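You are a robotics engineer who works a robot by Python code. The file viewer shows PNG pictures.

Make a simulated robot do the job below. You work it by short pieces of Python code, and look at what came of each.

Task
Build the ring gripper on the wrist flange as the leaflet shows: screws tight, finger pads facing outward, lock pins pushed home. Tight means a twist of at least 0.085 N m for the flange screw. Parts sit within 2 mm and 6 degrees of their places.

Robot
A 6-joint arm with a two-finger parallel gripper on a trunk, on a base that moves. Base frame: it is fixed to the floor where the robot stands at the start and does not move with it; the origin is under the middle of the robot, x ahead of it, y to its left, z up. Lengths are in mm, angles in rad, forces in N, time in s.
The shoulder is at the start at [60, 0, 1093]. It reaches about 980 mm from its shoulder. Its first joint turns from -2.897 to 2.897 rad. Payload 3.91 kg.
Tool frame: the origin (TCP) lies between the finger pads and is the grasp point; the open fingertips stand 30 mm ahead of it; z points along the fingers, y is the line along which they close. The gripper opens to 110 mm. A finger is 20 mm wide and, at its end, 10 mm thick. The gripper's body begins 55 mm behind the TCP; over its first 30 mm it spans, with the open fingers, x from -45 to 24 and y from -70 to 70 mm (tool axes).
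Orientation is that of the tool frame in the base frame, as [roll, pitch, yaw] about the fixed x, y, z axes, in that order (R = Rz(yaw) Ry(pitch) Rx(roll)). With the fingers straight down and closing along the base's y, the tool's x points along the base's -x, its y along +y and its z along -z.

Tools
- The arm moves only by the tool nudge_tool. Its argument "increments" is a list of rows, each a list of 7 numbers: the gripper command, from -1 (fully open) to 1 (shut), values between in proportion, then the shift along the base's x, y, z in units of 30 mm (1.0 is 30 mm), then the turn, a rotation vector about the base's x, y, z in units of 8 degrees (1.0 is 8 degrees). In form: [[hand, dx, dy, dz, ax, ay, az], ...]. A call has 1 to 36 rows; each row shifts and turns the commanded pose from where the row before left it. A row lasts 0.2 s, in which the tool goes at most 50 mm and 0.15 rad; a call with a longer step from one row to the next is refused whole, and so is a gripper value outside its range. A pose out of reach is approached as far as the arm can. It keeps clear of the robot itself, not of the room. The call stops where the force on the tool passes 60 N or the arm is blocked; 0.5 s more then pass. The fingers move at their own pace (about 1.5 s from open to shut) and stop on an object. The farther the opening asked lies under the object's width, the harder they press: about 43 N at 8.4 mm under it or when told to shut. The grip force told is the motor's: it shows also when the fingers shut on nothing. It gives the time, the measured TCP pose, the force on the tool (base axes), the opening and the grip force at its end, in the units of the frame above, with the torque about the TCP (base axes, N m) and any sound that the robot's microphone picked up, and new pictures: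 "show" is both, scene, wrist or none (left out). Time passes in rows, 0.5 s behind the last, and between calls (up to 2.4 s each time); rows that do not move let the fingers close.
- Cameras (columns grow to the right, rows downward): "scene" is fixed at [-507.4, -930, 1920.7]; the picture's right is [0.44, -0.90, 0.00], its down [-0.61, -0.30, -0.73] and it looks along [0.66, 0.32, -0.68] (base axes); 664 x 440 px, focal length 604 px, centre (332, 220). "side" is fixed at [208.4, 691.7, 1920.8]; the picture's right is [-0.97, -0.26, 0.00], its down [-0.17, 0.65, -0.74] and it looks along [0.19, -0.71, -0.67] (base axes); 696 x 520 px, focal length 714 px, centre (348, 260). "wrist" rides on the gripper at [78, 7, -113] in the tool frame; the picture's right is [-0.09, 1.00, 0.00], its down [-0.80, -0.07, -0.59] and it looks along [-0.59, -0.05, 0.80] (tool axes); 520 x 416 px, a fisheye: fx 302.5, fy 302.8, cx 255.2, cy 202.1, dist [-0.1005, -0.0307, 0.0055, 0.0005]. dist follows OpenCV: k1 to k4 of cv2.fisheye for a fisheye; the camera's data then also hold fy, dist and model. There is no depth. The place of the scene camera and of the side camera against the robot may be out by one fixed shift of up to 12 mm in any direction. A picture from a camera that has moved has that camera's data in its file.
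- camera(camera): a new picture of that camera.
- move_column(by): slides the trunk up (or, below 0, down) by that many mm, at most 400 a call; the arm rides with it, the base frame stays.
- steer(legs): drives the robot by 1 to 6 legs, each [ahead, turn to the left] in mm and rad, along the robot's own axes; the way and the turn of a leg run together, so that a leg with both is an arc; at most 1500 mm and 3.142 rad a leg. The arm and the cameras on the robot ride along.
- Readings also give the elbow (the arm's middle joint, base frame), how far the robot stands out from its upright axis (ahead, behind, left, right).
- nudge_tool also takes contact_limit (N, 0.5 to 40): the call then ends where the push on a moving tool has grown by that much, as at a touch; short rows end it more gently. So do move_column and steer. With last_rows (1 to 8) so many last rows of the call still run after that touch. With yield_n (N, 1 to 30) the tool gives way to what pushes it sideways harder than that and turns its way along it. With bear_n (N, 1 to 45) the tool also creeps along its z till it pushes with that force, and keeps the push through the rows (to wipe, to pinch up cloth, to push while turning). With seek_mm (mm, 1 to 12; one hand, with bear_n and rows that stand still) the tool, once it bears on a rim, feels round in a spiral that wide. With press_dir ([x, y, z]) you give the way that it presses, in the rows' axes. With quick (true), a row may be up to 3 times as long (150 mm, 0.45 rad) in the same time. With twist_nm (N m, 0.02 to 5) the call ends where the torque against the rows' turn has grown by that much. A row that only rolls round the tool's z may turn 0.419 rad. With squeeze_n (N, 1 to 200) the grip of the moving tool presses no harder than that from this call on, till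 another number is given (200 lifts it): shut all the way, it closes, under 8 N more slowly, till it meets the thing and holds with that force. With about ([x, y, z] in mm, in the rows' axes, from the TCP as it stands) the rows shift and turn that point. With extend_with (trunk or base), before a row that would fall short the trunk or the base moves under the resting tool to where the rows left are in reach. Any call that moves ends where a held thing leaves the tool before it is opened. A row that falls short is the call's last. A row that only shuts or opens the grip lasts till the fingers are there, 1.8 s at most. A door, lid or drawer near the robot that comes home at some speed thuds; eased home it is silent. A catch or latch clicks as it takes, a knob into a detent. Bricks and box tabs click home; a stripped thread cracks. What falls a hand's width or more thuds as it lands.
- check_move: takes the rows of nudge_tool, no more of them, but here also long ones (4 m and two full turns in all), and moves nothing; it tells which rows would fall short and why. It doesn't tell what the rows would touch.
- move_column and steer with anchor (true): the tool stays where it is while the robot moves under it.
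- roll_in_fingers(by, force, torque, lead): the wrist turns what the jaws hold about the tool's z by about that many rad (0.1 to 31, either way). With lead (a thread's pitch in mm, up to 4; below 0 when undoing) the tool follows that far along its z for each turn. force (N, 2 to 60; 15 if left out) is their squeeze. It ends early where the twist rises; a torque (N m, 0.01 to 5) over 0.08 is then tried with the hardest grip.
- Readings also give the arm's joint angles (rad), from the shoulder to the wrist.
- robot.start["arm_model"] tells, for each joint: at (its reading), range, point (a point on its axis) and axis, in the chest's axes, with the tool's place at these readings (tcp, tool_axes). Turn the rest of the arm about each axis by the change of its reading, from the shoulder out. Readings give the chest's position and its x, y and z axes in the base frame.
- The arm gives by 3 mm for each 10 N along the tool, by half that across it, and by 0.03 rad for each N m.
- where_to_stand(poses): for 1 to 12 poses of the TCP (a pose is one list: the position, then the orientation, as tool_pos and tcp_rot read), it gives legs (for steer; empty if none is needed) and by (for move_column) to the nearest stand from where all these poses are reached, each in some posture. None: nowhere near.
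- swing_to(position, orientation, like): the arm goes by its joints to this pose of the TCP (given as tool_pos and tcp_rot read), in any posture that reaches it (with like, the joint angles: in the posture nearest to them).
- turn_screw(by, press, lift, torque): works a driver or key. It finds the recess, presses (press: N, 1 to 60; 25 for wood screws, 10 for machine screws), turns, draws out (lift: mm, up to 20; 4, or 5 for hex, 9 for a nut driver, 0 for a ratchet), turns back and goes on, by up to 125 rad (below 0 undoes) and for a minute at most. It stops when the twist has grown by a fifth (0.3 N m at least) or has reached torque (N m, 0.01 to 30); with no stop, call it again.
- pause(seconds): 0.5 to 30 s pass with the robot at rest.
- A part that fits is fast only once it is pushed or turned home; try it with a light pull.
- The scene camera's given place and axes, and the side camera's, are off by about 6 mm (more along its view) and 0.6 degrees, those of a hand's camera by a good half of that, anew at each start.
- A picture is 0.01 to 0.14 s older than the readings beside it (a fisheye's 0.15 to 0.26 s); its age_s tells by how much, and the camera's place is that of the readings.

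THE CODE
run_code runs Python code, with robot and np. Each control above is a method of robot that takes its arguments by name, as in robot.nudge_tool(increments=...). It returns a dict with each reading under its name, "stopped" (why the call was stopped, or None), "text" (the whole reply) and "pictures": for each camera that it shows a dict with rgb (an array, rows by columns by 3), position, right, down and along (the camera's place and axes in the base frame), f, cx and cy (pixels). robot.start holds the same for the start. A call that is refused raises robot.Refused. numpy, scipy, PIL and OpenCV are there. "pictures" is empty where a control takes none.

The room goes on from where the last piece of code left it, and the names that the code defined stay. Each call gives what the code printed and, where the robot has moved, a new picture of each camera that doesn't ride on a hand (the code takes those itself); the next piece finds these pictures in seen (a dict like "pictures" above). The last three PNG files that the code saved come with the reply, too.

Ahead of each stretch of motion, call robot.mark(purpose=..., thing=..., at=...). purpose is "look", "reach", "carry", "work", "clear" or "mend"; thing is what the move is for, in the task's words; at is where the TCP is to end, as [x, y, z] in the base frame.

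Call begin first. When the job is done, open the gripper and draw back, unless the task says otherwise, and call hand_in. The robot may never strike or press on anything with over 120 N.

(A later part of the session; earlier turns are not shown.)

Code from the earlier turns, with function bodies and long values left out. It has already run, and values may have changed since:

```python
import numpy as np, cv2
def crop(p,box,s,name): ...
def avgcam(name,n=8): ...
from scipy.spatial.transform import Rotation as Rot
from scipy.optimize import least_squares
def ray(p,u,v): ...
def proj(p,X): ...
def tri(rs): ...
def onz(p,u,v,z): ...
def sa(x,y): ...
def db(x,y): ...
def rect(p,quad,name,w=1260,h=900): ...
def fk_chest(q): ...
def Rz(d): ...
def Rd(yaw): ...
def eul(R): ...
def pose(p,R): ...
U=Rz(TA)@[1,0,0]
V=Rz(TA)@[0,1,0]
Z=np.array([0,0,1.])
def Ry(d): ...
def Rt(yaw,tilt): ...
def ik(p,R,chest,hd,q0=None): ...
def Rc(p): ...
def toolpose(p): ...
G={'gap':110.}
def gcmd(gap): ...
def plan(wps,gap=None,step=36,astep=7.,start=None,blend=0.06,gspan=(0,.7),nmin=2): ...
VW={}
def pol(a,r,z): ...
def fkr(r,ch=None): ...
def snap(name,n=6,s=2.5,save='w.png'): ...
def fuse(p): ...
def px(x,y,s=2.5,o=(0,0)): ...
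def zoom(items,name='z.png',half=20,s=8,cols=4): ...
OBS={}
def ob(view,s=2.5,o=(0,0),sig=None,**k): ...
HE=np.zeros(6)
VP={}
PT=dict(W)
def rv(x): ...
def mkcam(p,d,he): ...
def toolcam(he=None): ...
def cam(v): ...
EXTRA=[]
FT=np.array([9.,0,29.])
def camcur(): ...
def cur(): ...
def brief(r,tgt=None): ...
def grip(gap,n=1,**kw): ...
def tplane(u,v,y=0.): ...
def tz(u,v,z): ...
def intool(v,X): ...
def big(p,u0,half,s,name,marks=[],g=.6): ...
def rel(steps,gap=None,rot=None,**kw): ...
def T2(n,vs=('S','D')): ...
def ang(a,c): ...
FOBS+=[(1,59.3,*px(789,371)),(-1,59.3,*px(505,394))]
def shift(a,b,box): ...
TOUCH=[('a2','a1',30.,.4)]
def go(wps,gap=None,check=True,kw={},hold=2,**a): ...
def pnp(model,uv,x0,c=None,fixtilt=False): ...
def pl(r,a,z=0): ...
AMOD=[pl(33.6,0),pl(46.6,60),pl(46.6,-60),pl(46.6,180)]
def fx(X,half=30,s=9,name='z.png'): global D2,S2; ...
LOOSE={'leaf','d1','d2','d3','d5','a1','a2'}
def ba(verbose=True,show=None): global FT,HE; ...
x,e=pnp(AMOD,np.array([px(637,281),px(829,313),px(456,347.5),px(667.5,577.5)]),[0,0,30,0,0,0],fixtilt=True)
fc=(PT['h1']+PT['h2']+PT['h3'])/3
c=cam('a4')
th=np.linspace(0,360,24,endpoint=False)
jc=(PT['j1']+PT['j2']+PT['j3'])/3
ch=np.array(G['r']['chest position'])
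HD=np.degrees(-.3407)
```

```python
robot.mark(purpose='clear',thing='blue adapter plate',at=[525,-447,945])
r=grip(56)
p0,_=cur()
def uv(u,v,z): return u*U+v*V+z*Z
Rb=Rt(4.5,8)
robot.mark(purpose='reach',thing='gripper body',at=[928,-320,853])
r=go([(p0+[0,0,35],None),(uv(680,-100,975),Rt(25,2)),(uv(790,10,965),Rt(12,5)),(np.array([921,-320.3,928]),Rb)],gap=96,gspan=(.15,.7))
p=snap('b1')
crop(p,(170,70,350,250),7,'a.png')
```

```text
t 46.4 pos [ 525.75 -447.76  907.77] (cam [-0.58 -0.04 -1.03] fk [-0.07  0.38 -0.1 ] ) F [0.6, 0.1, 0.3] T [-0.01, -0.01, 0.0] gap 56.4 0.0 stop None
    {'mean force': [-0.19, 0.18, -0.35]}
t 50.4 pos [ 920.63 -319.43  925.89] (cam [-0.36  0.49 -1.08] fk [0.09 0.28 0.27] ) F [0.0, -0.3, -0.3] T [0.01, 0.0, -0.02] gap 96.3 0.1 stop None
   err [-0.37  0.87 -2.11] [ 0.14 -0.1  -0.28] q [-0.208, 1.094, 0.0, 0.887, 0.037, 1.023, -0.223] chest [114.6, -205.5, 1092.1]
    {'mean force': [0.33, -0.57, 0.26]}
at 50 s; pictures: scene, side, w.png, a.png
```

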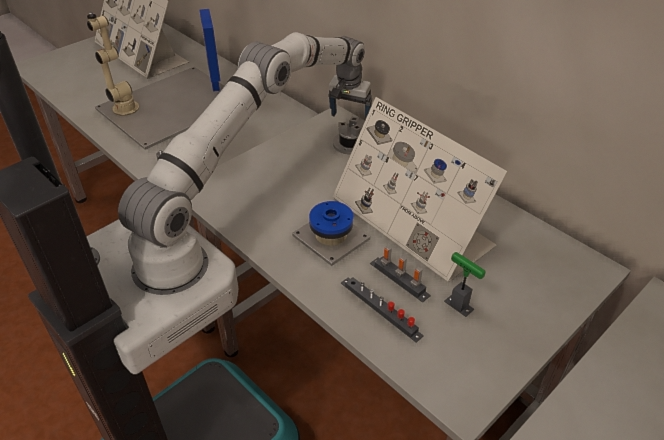

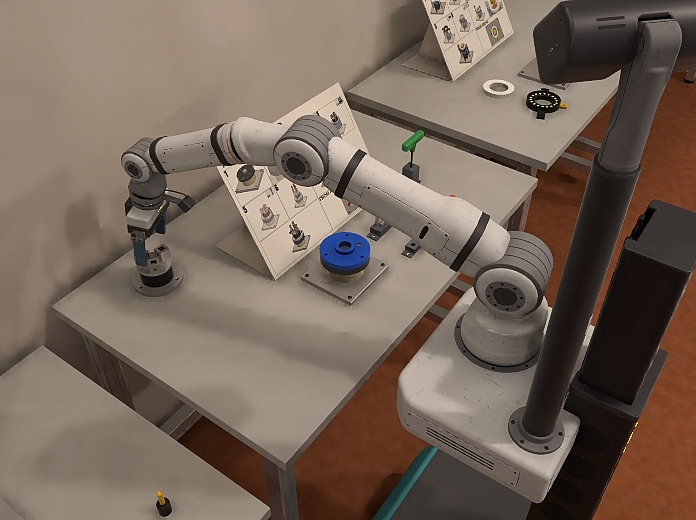

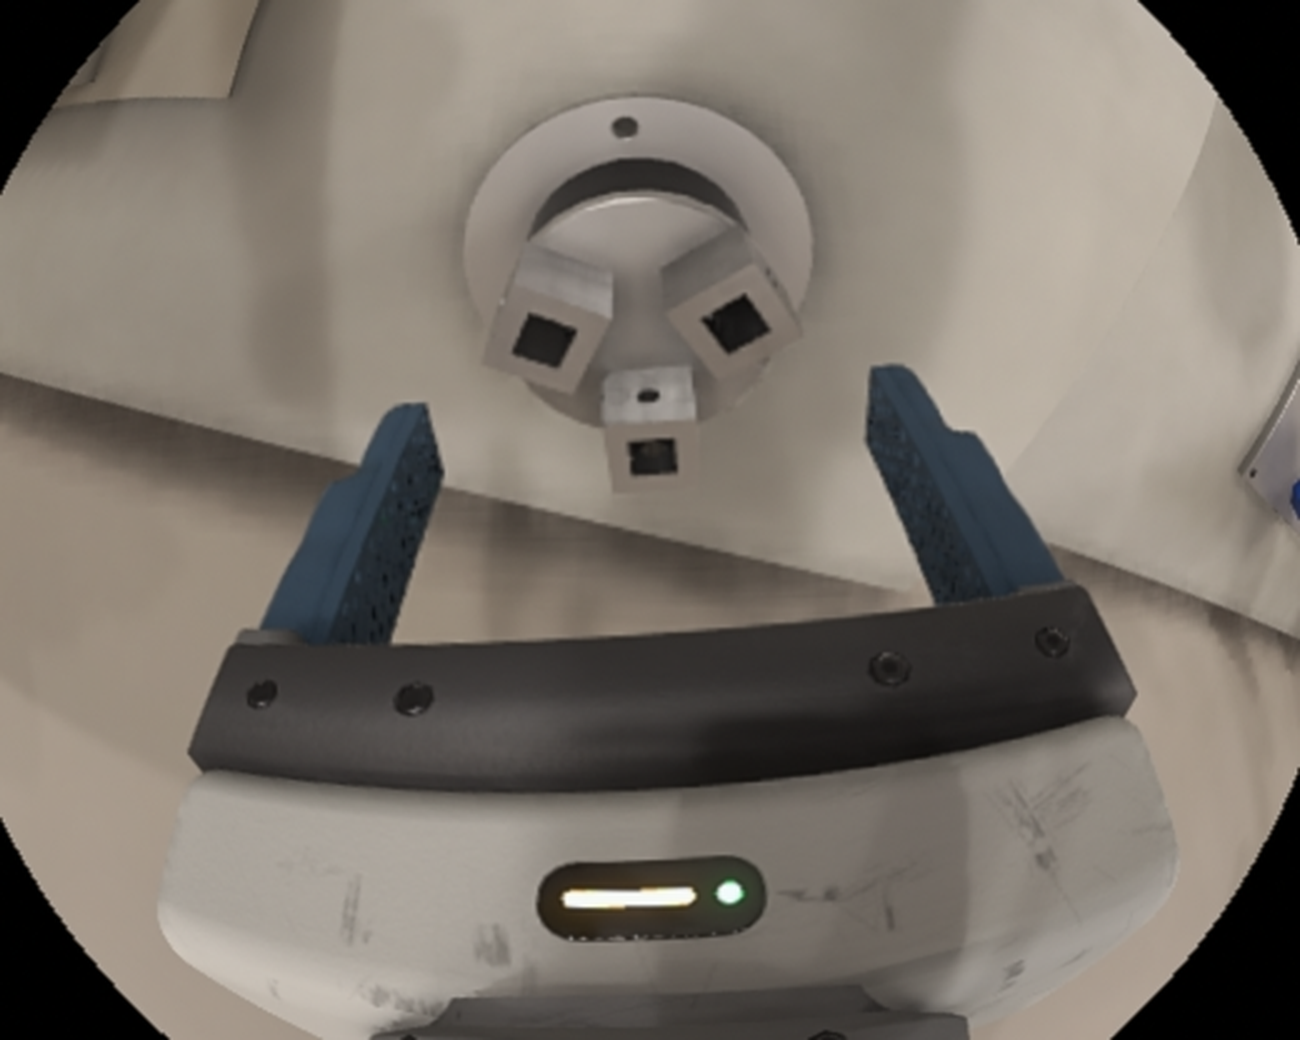

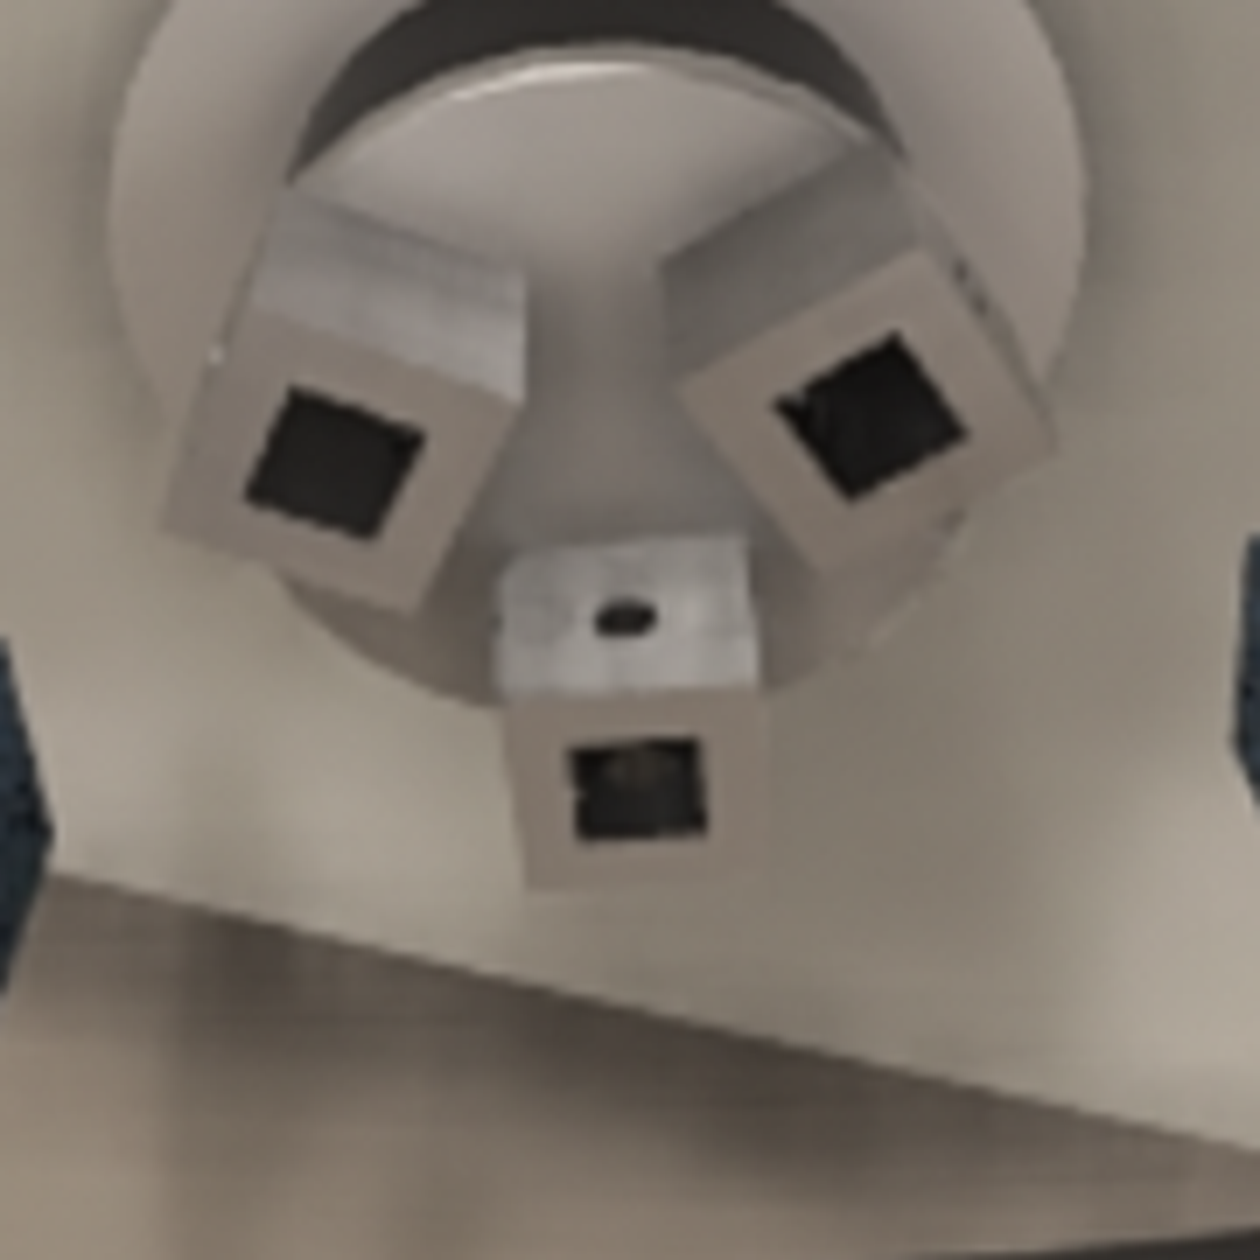

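```python
ob('b1',7,(170,70),j1=(638,790),j2=(334,464),j3=(872,416));ob('b1',g2=(624.5,128))
EXTRA.append(lambda P:np.r_[np.array([P['j1'][2]-P['j2'][2],P['j3'][2]-P['j2'][2]])/.1,np.diff([np.linalg.norm(P[a]-P[b]) for a,b in[('j1','j2'),('j2','j3'),('j3','j1')]])/.1,(np.linalg.norm(((P['j1']+P['j2']+P['j3'])/3-P['g2'])[:2])-np.linalg.norm(P['h1']-P['h2'])/3**.5)/.1])
ba(['j1','j2','j3','g2','boss'],show=['b1'])
jc=(PT['j1']+PT['j2']+PT['j3'])/3;print(jc,[ang(PT[n],jc) for n in('j1','j2','j3','g2')])
c=cam('b1');BA_=ang(PT['j1'],jc)[0]
def bl(x,y,z,s=7,o=(170,70)): return Rz(-BA_)@(onz(c,*px(x,y,s,o),z)-jc)
for q in [(163,530),(413,611),(522,402),(250,305),(680,392),(922,247),(1058,447),(498,697),(762,684),(527,890),(568,745),(700,736),(708,836),(576,843)]: print(q,bl(*q,jc[2]))
for q in [(465,245),(812,238),(638,97),(634,159)]: print(q,bl(*q,PT['g2'][2],2.5,(0,0)))
e1=Rz(BA_)@[1,0,0]
for q in [(625,618),(594,620),(656,616),(625,543)]:
    o,d=ray(c,*px(*q,7,(170,70)));t=(13.8-(o-jc)@e1)/(d@e1);print('inner face',Rz(-BA_)@(o+t*d-jc))
print('cap',bl(610,60,jc[2]-26),bl(610,40,jc[2]-31))
```

```text
b1 [ 0.37  0.1   0.16  0.01 -0.01 -0.  ] rms 0.14 []
HE [ 4.81 -1.49 -0.73 -0.05 -0.3   0.44] [0.64 0.46 0.54 0.14 0.15 0.1 ] FT [ 9.23  1.11 29.28] cost 65.02461587337814
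boss [ 525.88 -446.82  871.75] [0.37 0.42 0.71]
g2 [ 882.41 -323.15  810.86] [0.75 0.6  1.38]
j1 [ 954.69 -317.95  876.25] [0.87 0.54 0.91]
j2 [ 917.1  -343.34  876.25] [0.75 0.54 0.91]
j3 [ 913.88 -298.09  876.24] [0.73 0.52 0.91]
[ 928.56 -319.79  876.25] [(np.float64(4.0), np.float64(26.2)), (np.float64(-115.9), np.float64(26.2)), (np.float64(124.1), np.float64(26.2)), (np.float64(-175.8), np.float64(46.3))]
(163, 530) [ -8.41 -38.63   0.  ]
(413, 611) [  3.13 -18.18   0.  ]
(522, 402) [-17.3   -6.18   0.  ]
(250, 305) [-29.4  -26.97   0.  ]
(680, 392) [-16.96   6.85   0.  ]
(922, 247) [-29.29  27.17   0.  ]
(1058, 447) [-9.2  38.82  0.  ]
(498, 697) [ 13.69 -11.88   0.  ]
(762, 684) [14.66 12.17  0.  ]
(527, 890) [ 38.21 -12.02   0.  ]
(568, 745) [20.08 -6.12  0.  ]
(700, 736) [20.27  6.16  0.  ]
(708, 836) [32.9   6.18  0.  ]
(576, 843) [32.46 -6.59  0.  ]
(465, 245) [-13.25 -54.44 -65.39]
(812, 238) [ -4.85  55.59 -65.39]
(638, 97) [-56.35   4.65 -65.39]
(634, 159) [-35.6    1.56 -65.39]
inner face [ 13.8    0.01 -10.58]
inner face [ 13.8   -2.94 -10.67]
inner face [ 13.8    2.95 -10.5 ]
inner face [ 13.8    0.36 -23.18]
cap [-37.68   3.49 -26.  ] [-37.83   3.62 -31.  ]
at 50 s; pictures: none, as the robot has not moved
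```

```python
Rb=Rt(4.1,8)
tg=jc+Rz(4.1)@[-6.5,0,-14]
robot.mark(purpose='reach',thing='gripper body',at=tg.tolist())
r=go([(tg,Rb)],step=22,hold=0)
r=grip(0)
p=snap('b2')
```

```text
t 51.8 pos [ 921.67 -320.77  862.08] (cam [-0.37  0.77 -1.05] fk [-0.06 -0.34  0.03] ) F [0.3, 0.2, 0.1] T [0.01, 0.02, -0.02] gap 96.3 0.0 stop None
   err [-0.4  -0.52 -0.16] [ 0.13 -0.2   0.16] q [-0.206, 1.182, 0.0, 0.887, 0.038, 0.932, -0.229] chest [114.7, -205.6, 1092.1]
t 53.0 pos [ 921.16 -320.77  862.41] (cam [-0.31  0.69 -1.02] fk [-0.12 -0.26  0.03] ) F [0.1, 1.1, 0.5] T [-0.21, 0.03, 0.03] gap 77.6 42.6 stop None
    {'mean force': [-0.19, -0.11, 0.66]}
at 53 s; pictures: scene, side, w.png
```

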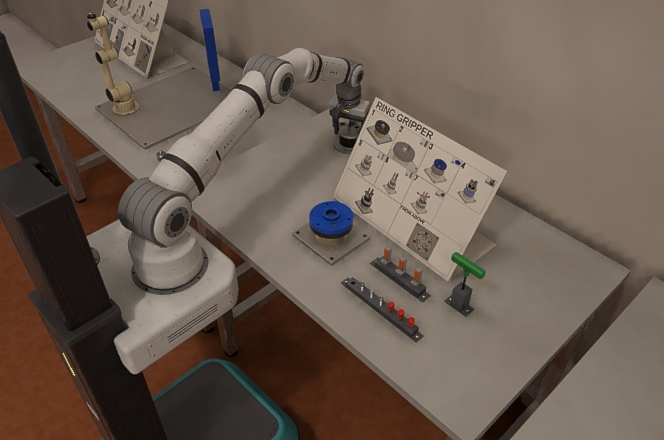

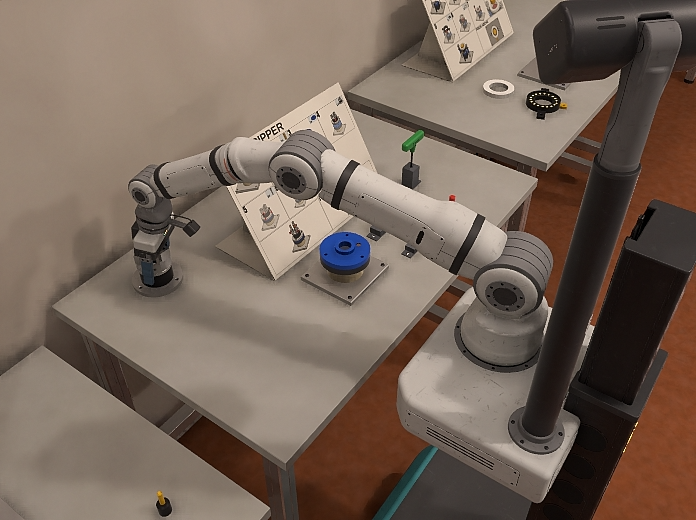

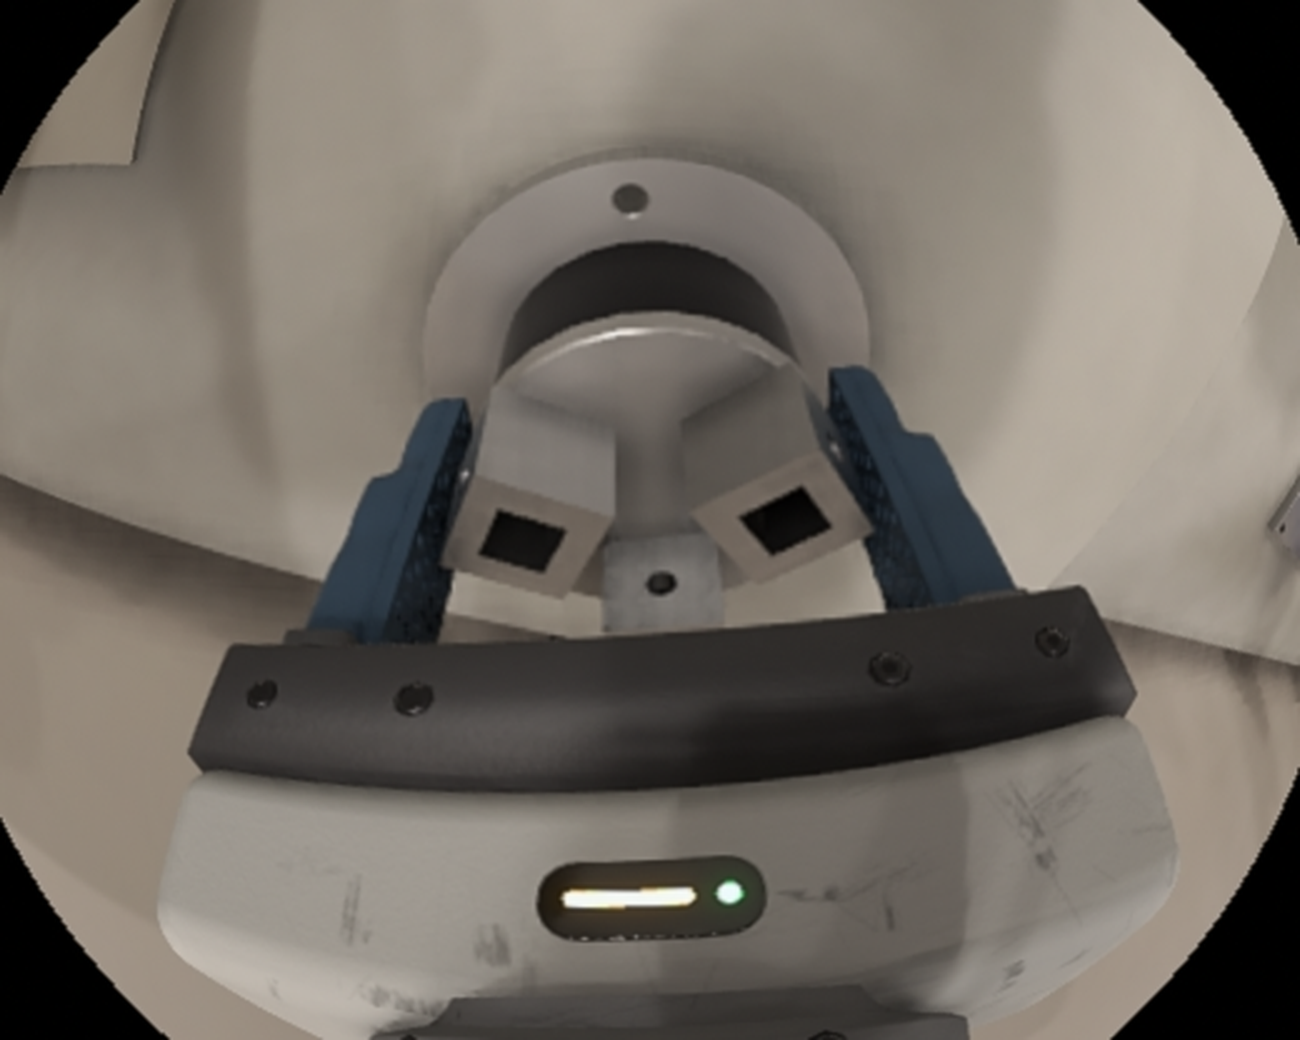

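```python
BMOD=[pl(26.2,-120),pl(26.2,120),pl(46.3,180,-65.4),[14.2,0,-10.5]]
def bodyfit(uvs,Rb0,t0):
    c=toolcam()
    def f(x): return np.r_[((proj(c,np.array(BMOD)@(rv(x[3:])@Rb0).T+x[:3])-uvs)/np.array([.4,.4,.4,.8])[:,None]).ravel(),x[3:]/1.5]
    s=least_squares(f,np.r_[t0,0,0,0]);print('fit',s.x,s.fun[:-3].round(1));return s.x[:3],rv(s.x[3:])@Rb0
c=cam('b2');Rb0=c['tR'].T@Rz(4.1);t0=intool('b2',jc);print(t0)
tb,RB=bodyfit(np.array([px(523,541),px(786,520),px(630,199),px(661,583)]),Rb0,t0)
FA=-20.9
Rp=Rz(FA)@Rb0.T
tg=np.r_[fc[:2],877.5+76.3+20]-Rp@tb;print(tg)
robot.mark(purpose='carry',thing='gripper body',at=(tg-20*Z).tolist())
p0,_=cur()
r=go([(p0+[-3,0,35],None),(uv(780,20,965),Rt(-5,8)),(uv(665,-90,985),Rt(-14,8)),(tg+[8,20,18],Rp),(tg,Rp)],step=30)
p=snap('b3')
fx(fc+50*Z,40,8)
```

```text
[ -9.34   0.45 -12.64]
fit [ -9.96   0.15 -11.79   0.34   0.79   0.16] [-0.3 -0.2  0.2  0.2 -0.1  0.2  0.4 -0.4]
[ 518.08 -444.25  960.71]
t 57.7 pos [ 516.5  -445.11  961.84] (cam [ 0.02  0.77 -0.22] fk [0.27 0.52 0.36] ) F [0.2, 0.4, -5.9] T [0.0, 0.05, 0.0] gap 77.6 42.7 stop None
   err [-1.59 -0.86  1.13] [-0.23  0.05  0.2 ] q [0.239, 0.305, 0.0, 2.293, 0.075, 0.403, -0.29] chest [114.9, -205.6, 1092.0]
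    {'mean force': [-0.09, -0.23, -5.85]}
at 58 s; pictures: scene, side, w.png, z.png
```

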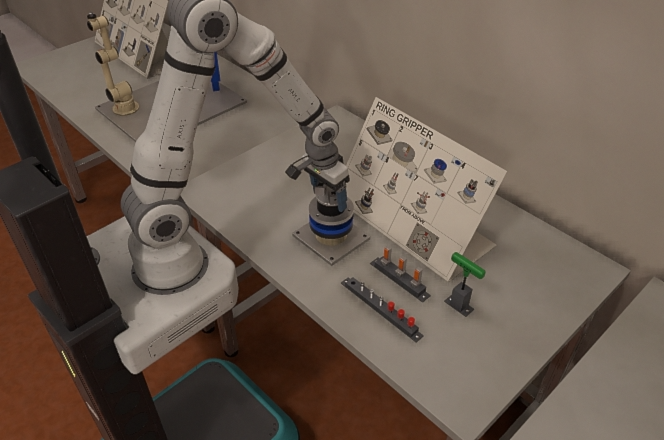

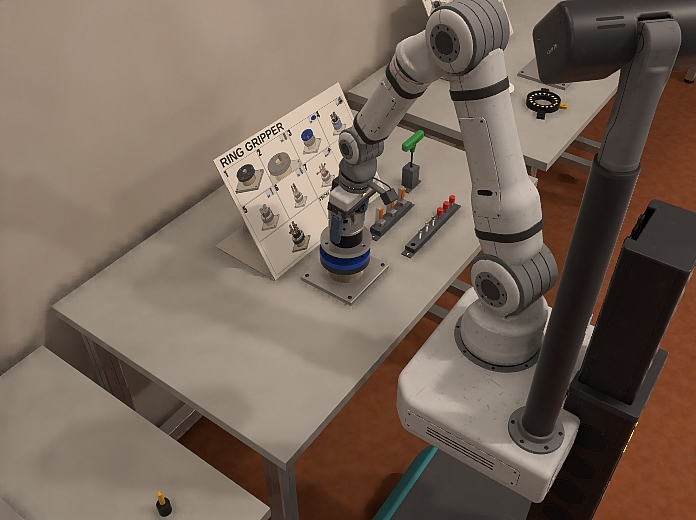

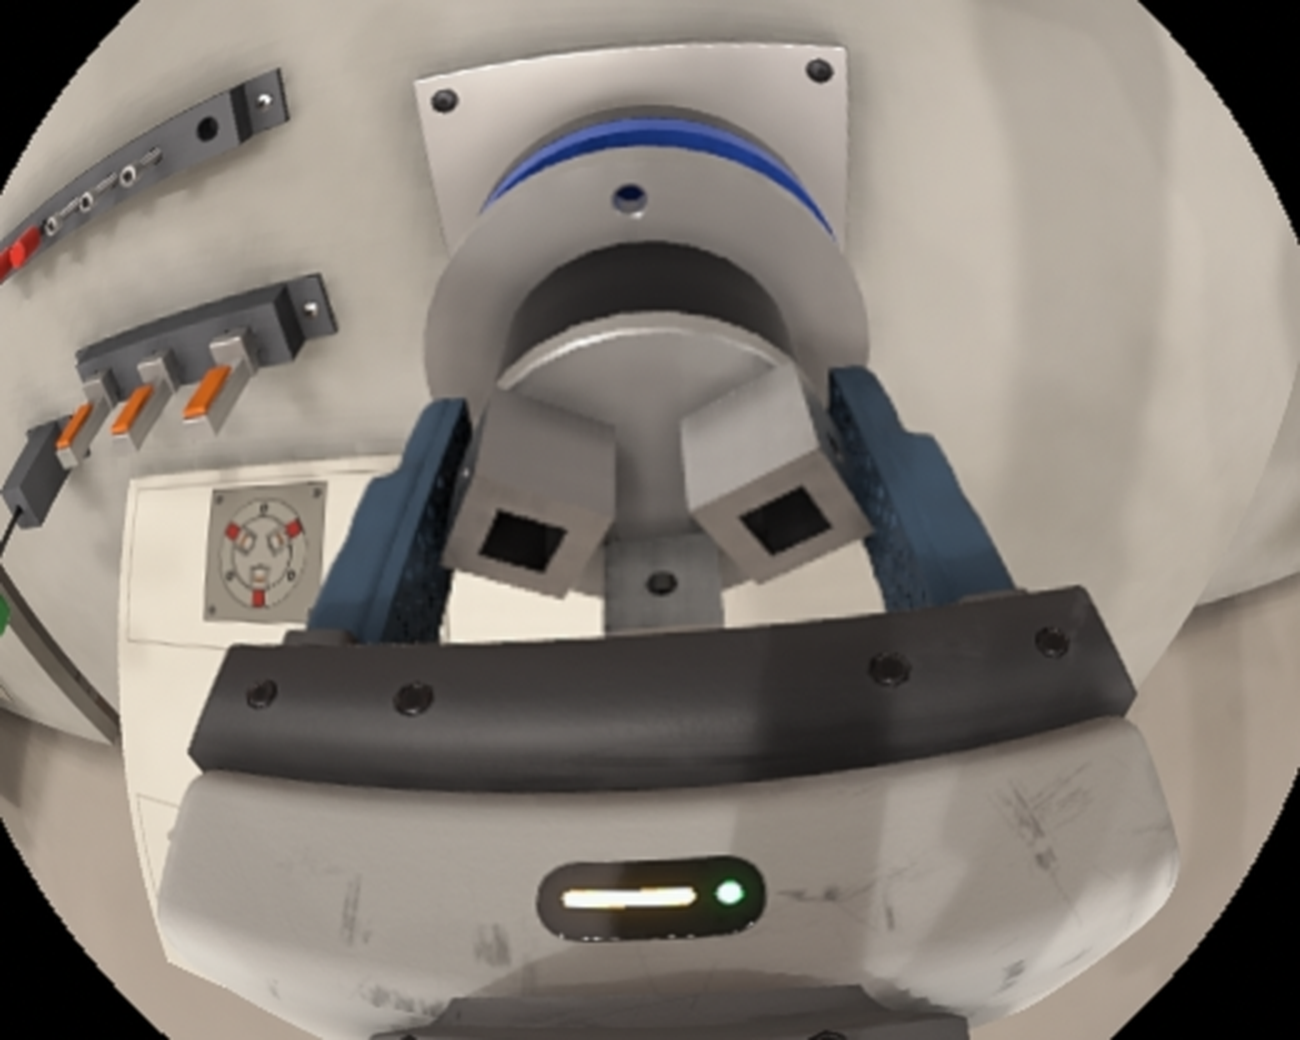

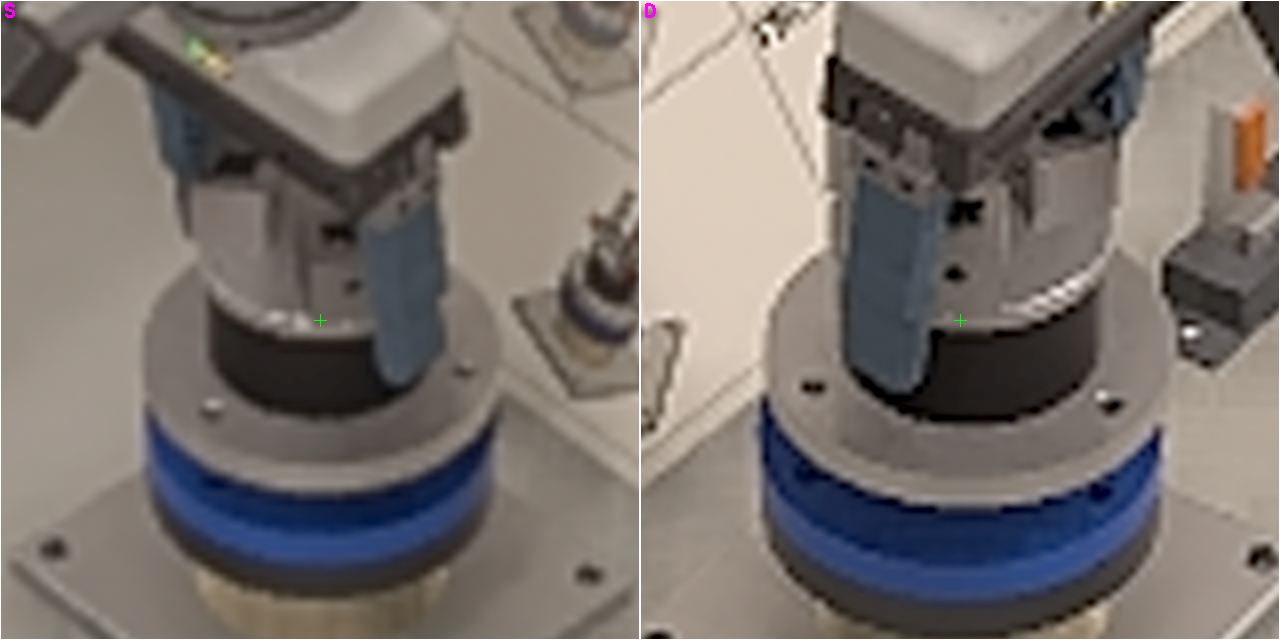

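```python
ob('b3',b1=(819,70),b2=(444,100),r1=(264,101),r2=(310,309),s1=(128,176),s2=(86,202),s3=(52,226),BR=(219,498),BL=(316,491),TR=(211,610),leafBR=(131,479),keyhole=(19,509))
ba(['boss','s1','s2','s3','keyhole'],show=['b3'])
fc=(PT['h1']+PT['h2']+PT['h3'])/3;print(fc,[ang(PT[n],fc) for n in('dowelhole','h1','h2','h3')])
tb,RB=bodyfit(np.array([px(523,541),px(786,520),px(630,199),px(662,583)]),Rb0,t0)
c=cam('b3');Rw=c['tR']@RB;tw=c['tp']+c['tR']@tb
print('bottom centre',tw+Rw@[0,0,-76],'hole',tw+Rw@BMOD[2],PT['h1'],'rot',Rot.from_matrix(Rw).as_euler('xyz',degrees=True),Rot.from_matrix(c['tR']@Rb0).as_euler('xyz',degrees=True))
th=np.linspace(0,360,48,endpoint=False)
big(VW['b3'],np.array([258,110]),95,7,'a.png',proj(c,[PT['h1']+pl(3.3,a,12) for a in th[::4]]+[fc+pl(56,a,12) for a in th]+[tw+Rw@pl(56,a,-65.4) for a in th]))
```

```text
b3 [ 0.35  0.14 -0.03  0.04 -0.03  0.09] rms 0.18 []
HE [ 4.78 -1.8  -0.81 -0.15 -0.27  0.39] [0.54 0.42 0.52 0.13 0.12 0.1 ] FT [ 9.23  1.11 29.28] cost 68.48381880185072
boss [ 525.8  -446.83  871.75] [0.36 0.39 0.71]
keyhole [ 449.59 -815.83  859.39] [0.85 1.08 1.07]
s1 [ 382.75 -596.78  837.97] [0.48 0.49 0.7 ]
s2 [ 372.24 -625.24  837.98] [0.5  0.53 0.7 ]
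s3 [ 361.68 -653.    837.98] [0.54 0.58 0.71]
[ 525.8  -446.82  865.52] [(np.float64(-140.5), np.float64(33.4)), (np.float64(159.1), np.float64(46.3)), (np.float64(-80.9), np.float64(46.3)), (np.float64(39.1), np.float64(46.3))]
fit [ -9.94   0.13 -11.85   0.08   0.8   -0.07] [-0.3 -0.1  0.3  0.1 -0.1  0.2  0.1 -0.4]
bottom centre [ 523.46 -447.68  898.97] hole [ 480.26 -431.43  910.17] [ 482.59 -430.28  865.52] rot [ -0.28   0.75 -20.54] [ -0.19  -0.05 -20.6 ]
at 58 s; pictures: a.png
```

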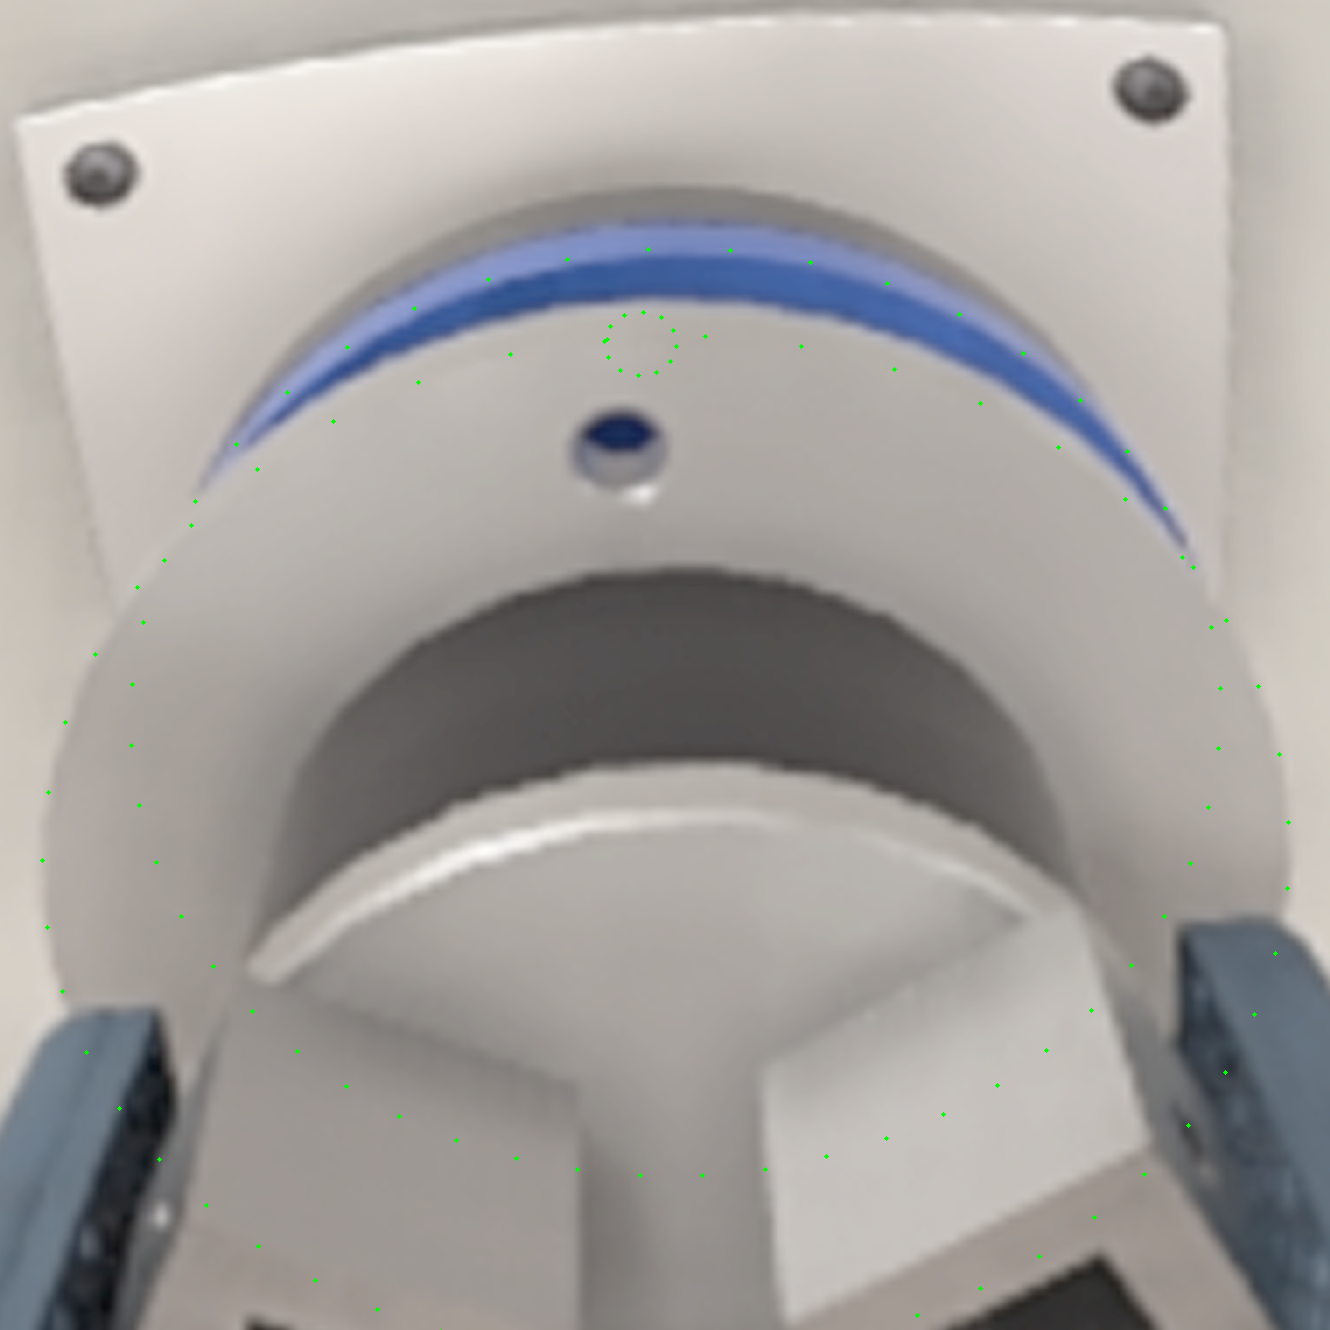

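```python
r=rel([[2.4,.9,-4]]+[[0,0,-4]]*2+[[0,0,-3]]*7,rot=[[.1,-.2,-.35]]+[[0,0,0]]*9,contact_limit=16)
p=snap('b4')
fx(fc+50*Z,40,8)
```

```text
t 59.5 pos [ 521.2  -443.86  948.55] (cam [-0.11  0.82 -0.68] fk [-0.18 -0.18  0.33] ) F [0.2, 0.4, -3.8] T [0.01, 0.1, -0.01] gap 77.6 43.2 stop stopped in row 7: the force on the tool changed by as much as was asked; the commanded pose now lies on the row's line, as far along as the tool got
    {'stopped in row 7': "the force on the tool changed by as much as was asked; the commanded pose now lies on the row's line, as far along as the tool got"}
at 60 s; pictures: scene, side, w.png, z.png
```

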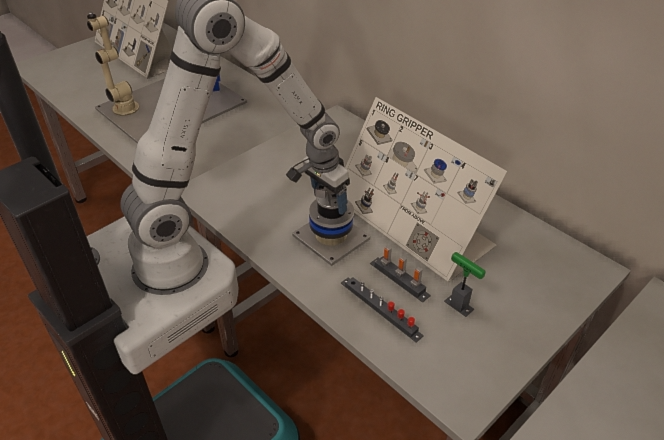

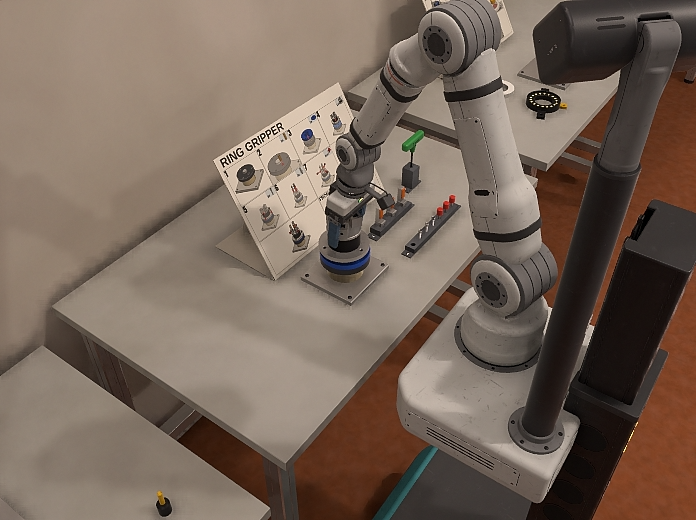

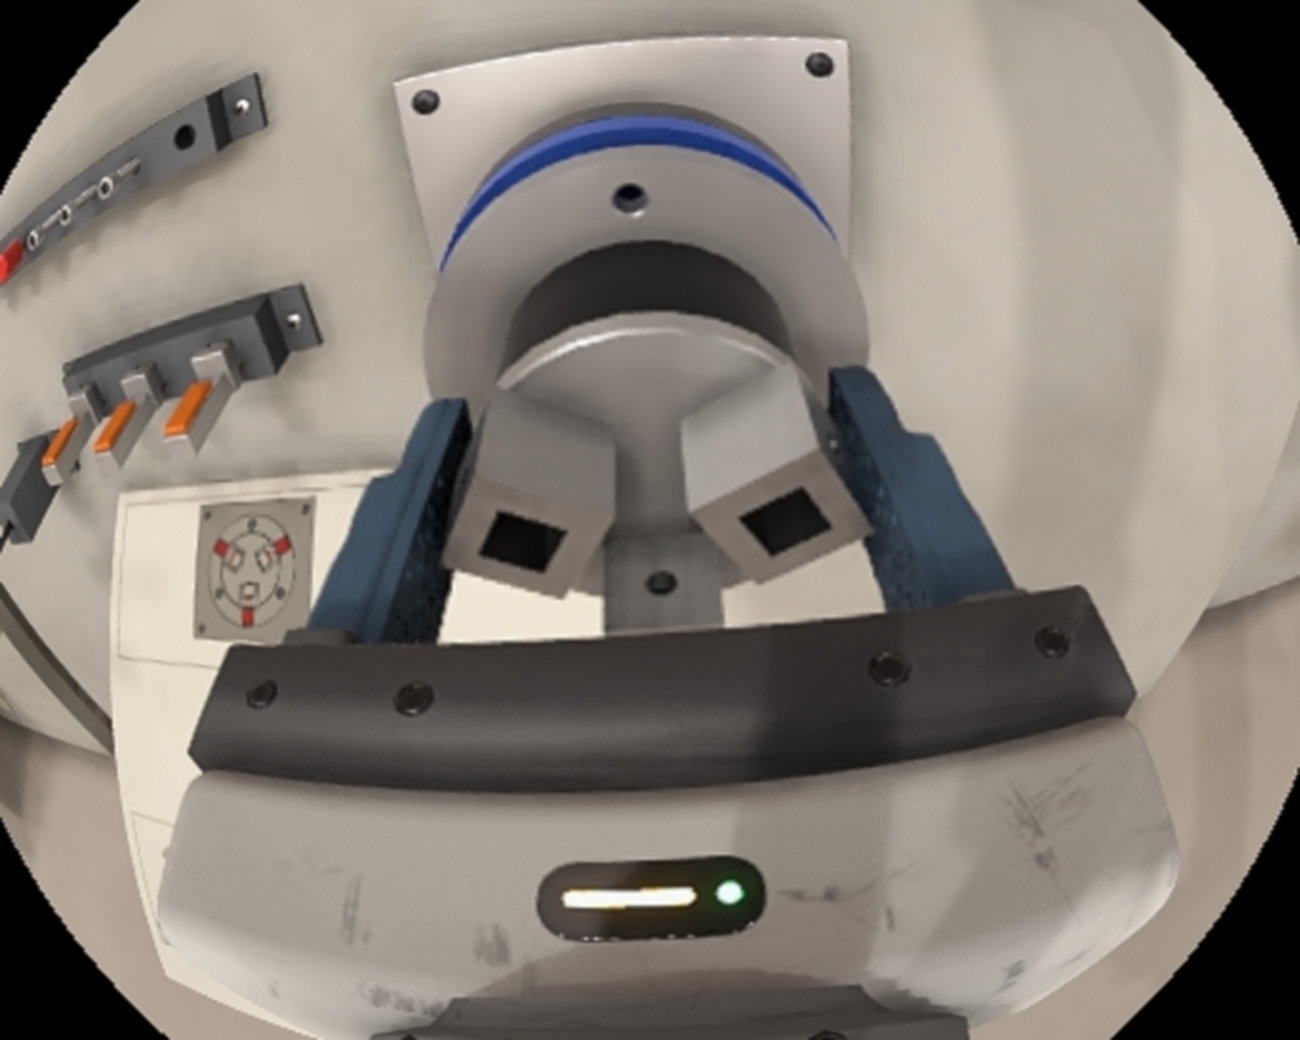

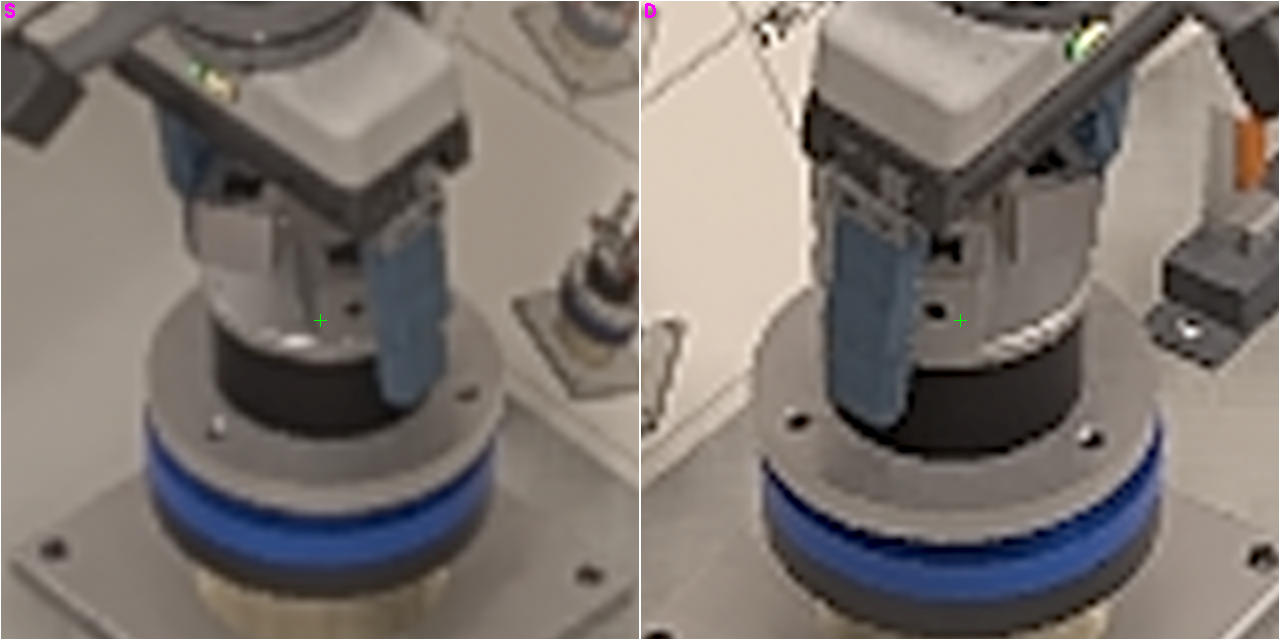

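```python
def locate(v,k=1.):
    ns=[n for w,n in OBS if w==v and n in PT];X=np.array([PT[n] for n in ns]);o=np.array([OBS[(v,n)] for n in ns])
    def f(d): return np.r_[((proj(mkcam(VW[v],d,HE),X)-o[:,:2])/o[:,2:]).ravel(),d[:3]/(.6*k),d[3:]/(.12*k)]
    s=least_squares(f,np.zeros(6),loss='soft_l1',f_scale=2.5);VP[v]=s.x;print('locate',v,s.x,dict(zip(ns,np.abs(s.fun[:-6].reshape(-1,2)*o[:,2:]).max(1).round(1).tolist())));return cam(v)
ob('b4',b1=(819,64),b2=(426,101),r1=(241,106),r2=(293,321),s1=(105,188),s2=(65,214),BR=(207,515),BL=(305,510),TR=(201,629),leafBR=(120,494))
c=locate('b4')
Rw=c['tR']@RB;tw=c['tp']+c['tR']@tb
print('bottom centre',tw+Rw@[0,0,-76]-fc,'hole',tw+Rw@BMOD[2]-PT['h1'],'rot',Rot.from_matrix(Rw).as_euler('xyz',degrees=True),Rot.from_matrix(c['tR']@Rb0).as_euler('xyz',degrees=True))
```

```text
locate b4 [ 0.85 -0.39 -0.18  0.05 -0.04  0.05] {'b1': 0.3, 'b2': 0.5, 'r1': 0.3, 'r2': 0.1, 's1': 0.3, 's2': 0.5, 'BR': 0.2, 'BL': 0.5, 'TR': 0.1, 'leafBR': 0.2}
bottom centre [ 2.61 -0.15 19.98] hole [ 2.81 -0.04 31.36] rot [ -0.32   0.96 -21.09] [ -0.23   0.16 -21.15]
at 60 s; pictures: none, as the robot has not moved
```

```python
r=rel([[-2.7,.2,.5],[0,0,0]]+[[0,0,-2]]*8,contact_limit=12)
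p=snap('b5')
fx(fc+50*Z,40,8)
```

```text
t 62.2 pos [ 518.59 -443.62  940.18] (cam [-0.22  0.4  -1.  ] fk [ 0.51 -0.02  0.28] ) F [-1.5, -0.8, -4.4] T [0.03, -0.01, -0.02] gap 77.6 43.2 stop stopped in row 10: the force on the tool changed by as much as was asked; the commanded pose now lies on the row's line, as far along as the tool got
    {'stopped in row 10': "the force on the tool changed by as much as was asked; the commanded pose now lies on the row's line, as far along as the tool got"}
at 62 s; pictures: scene, side, w.png, z.png
```

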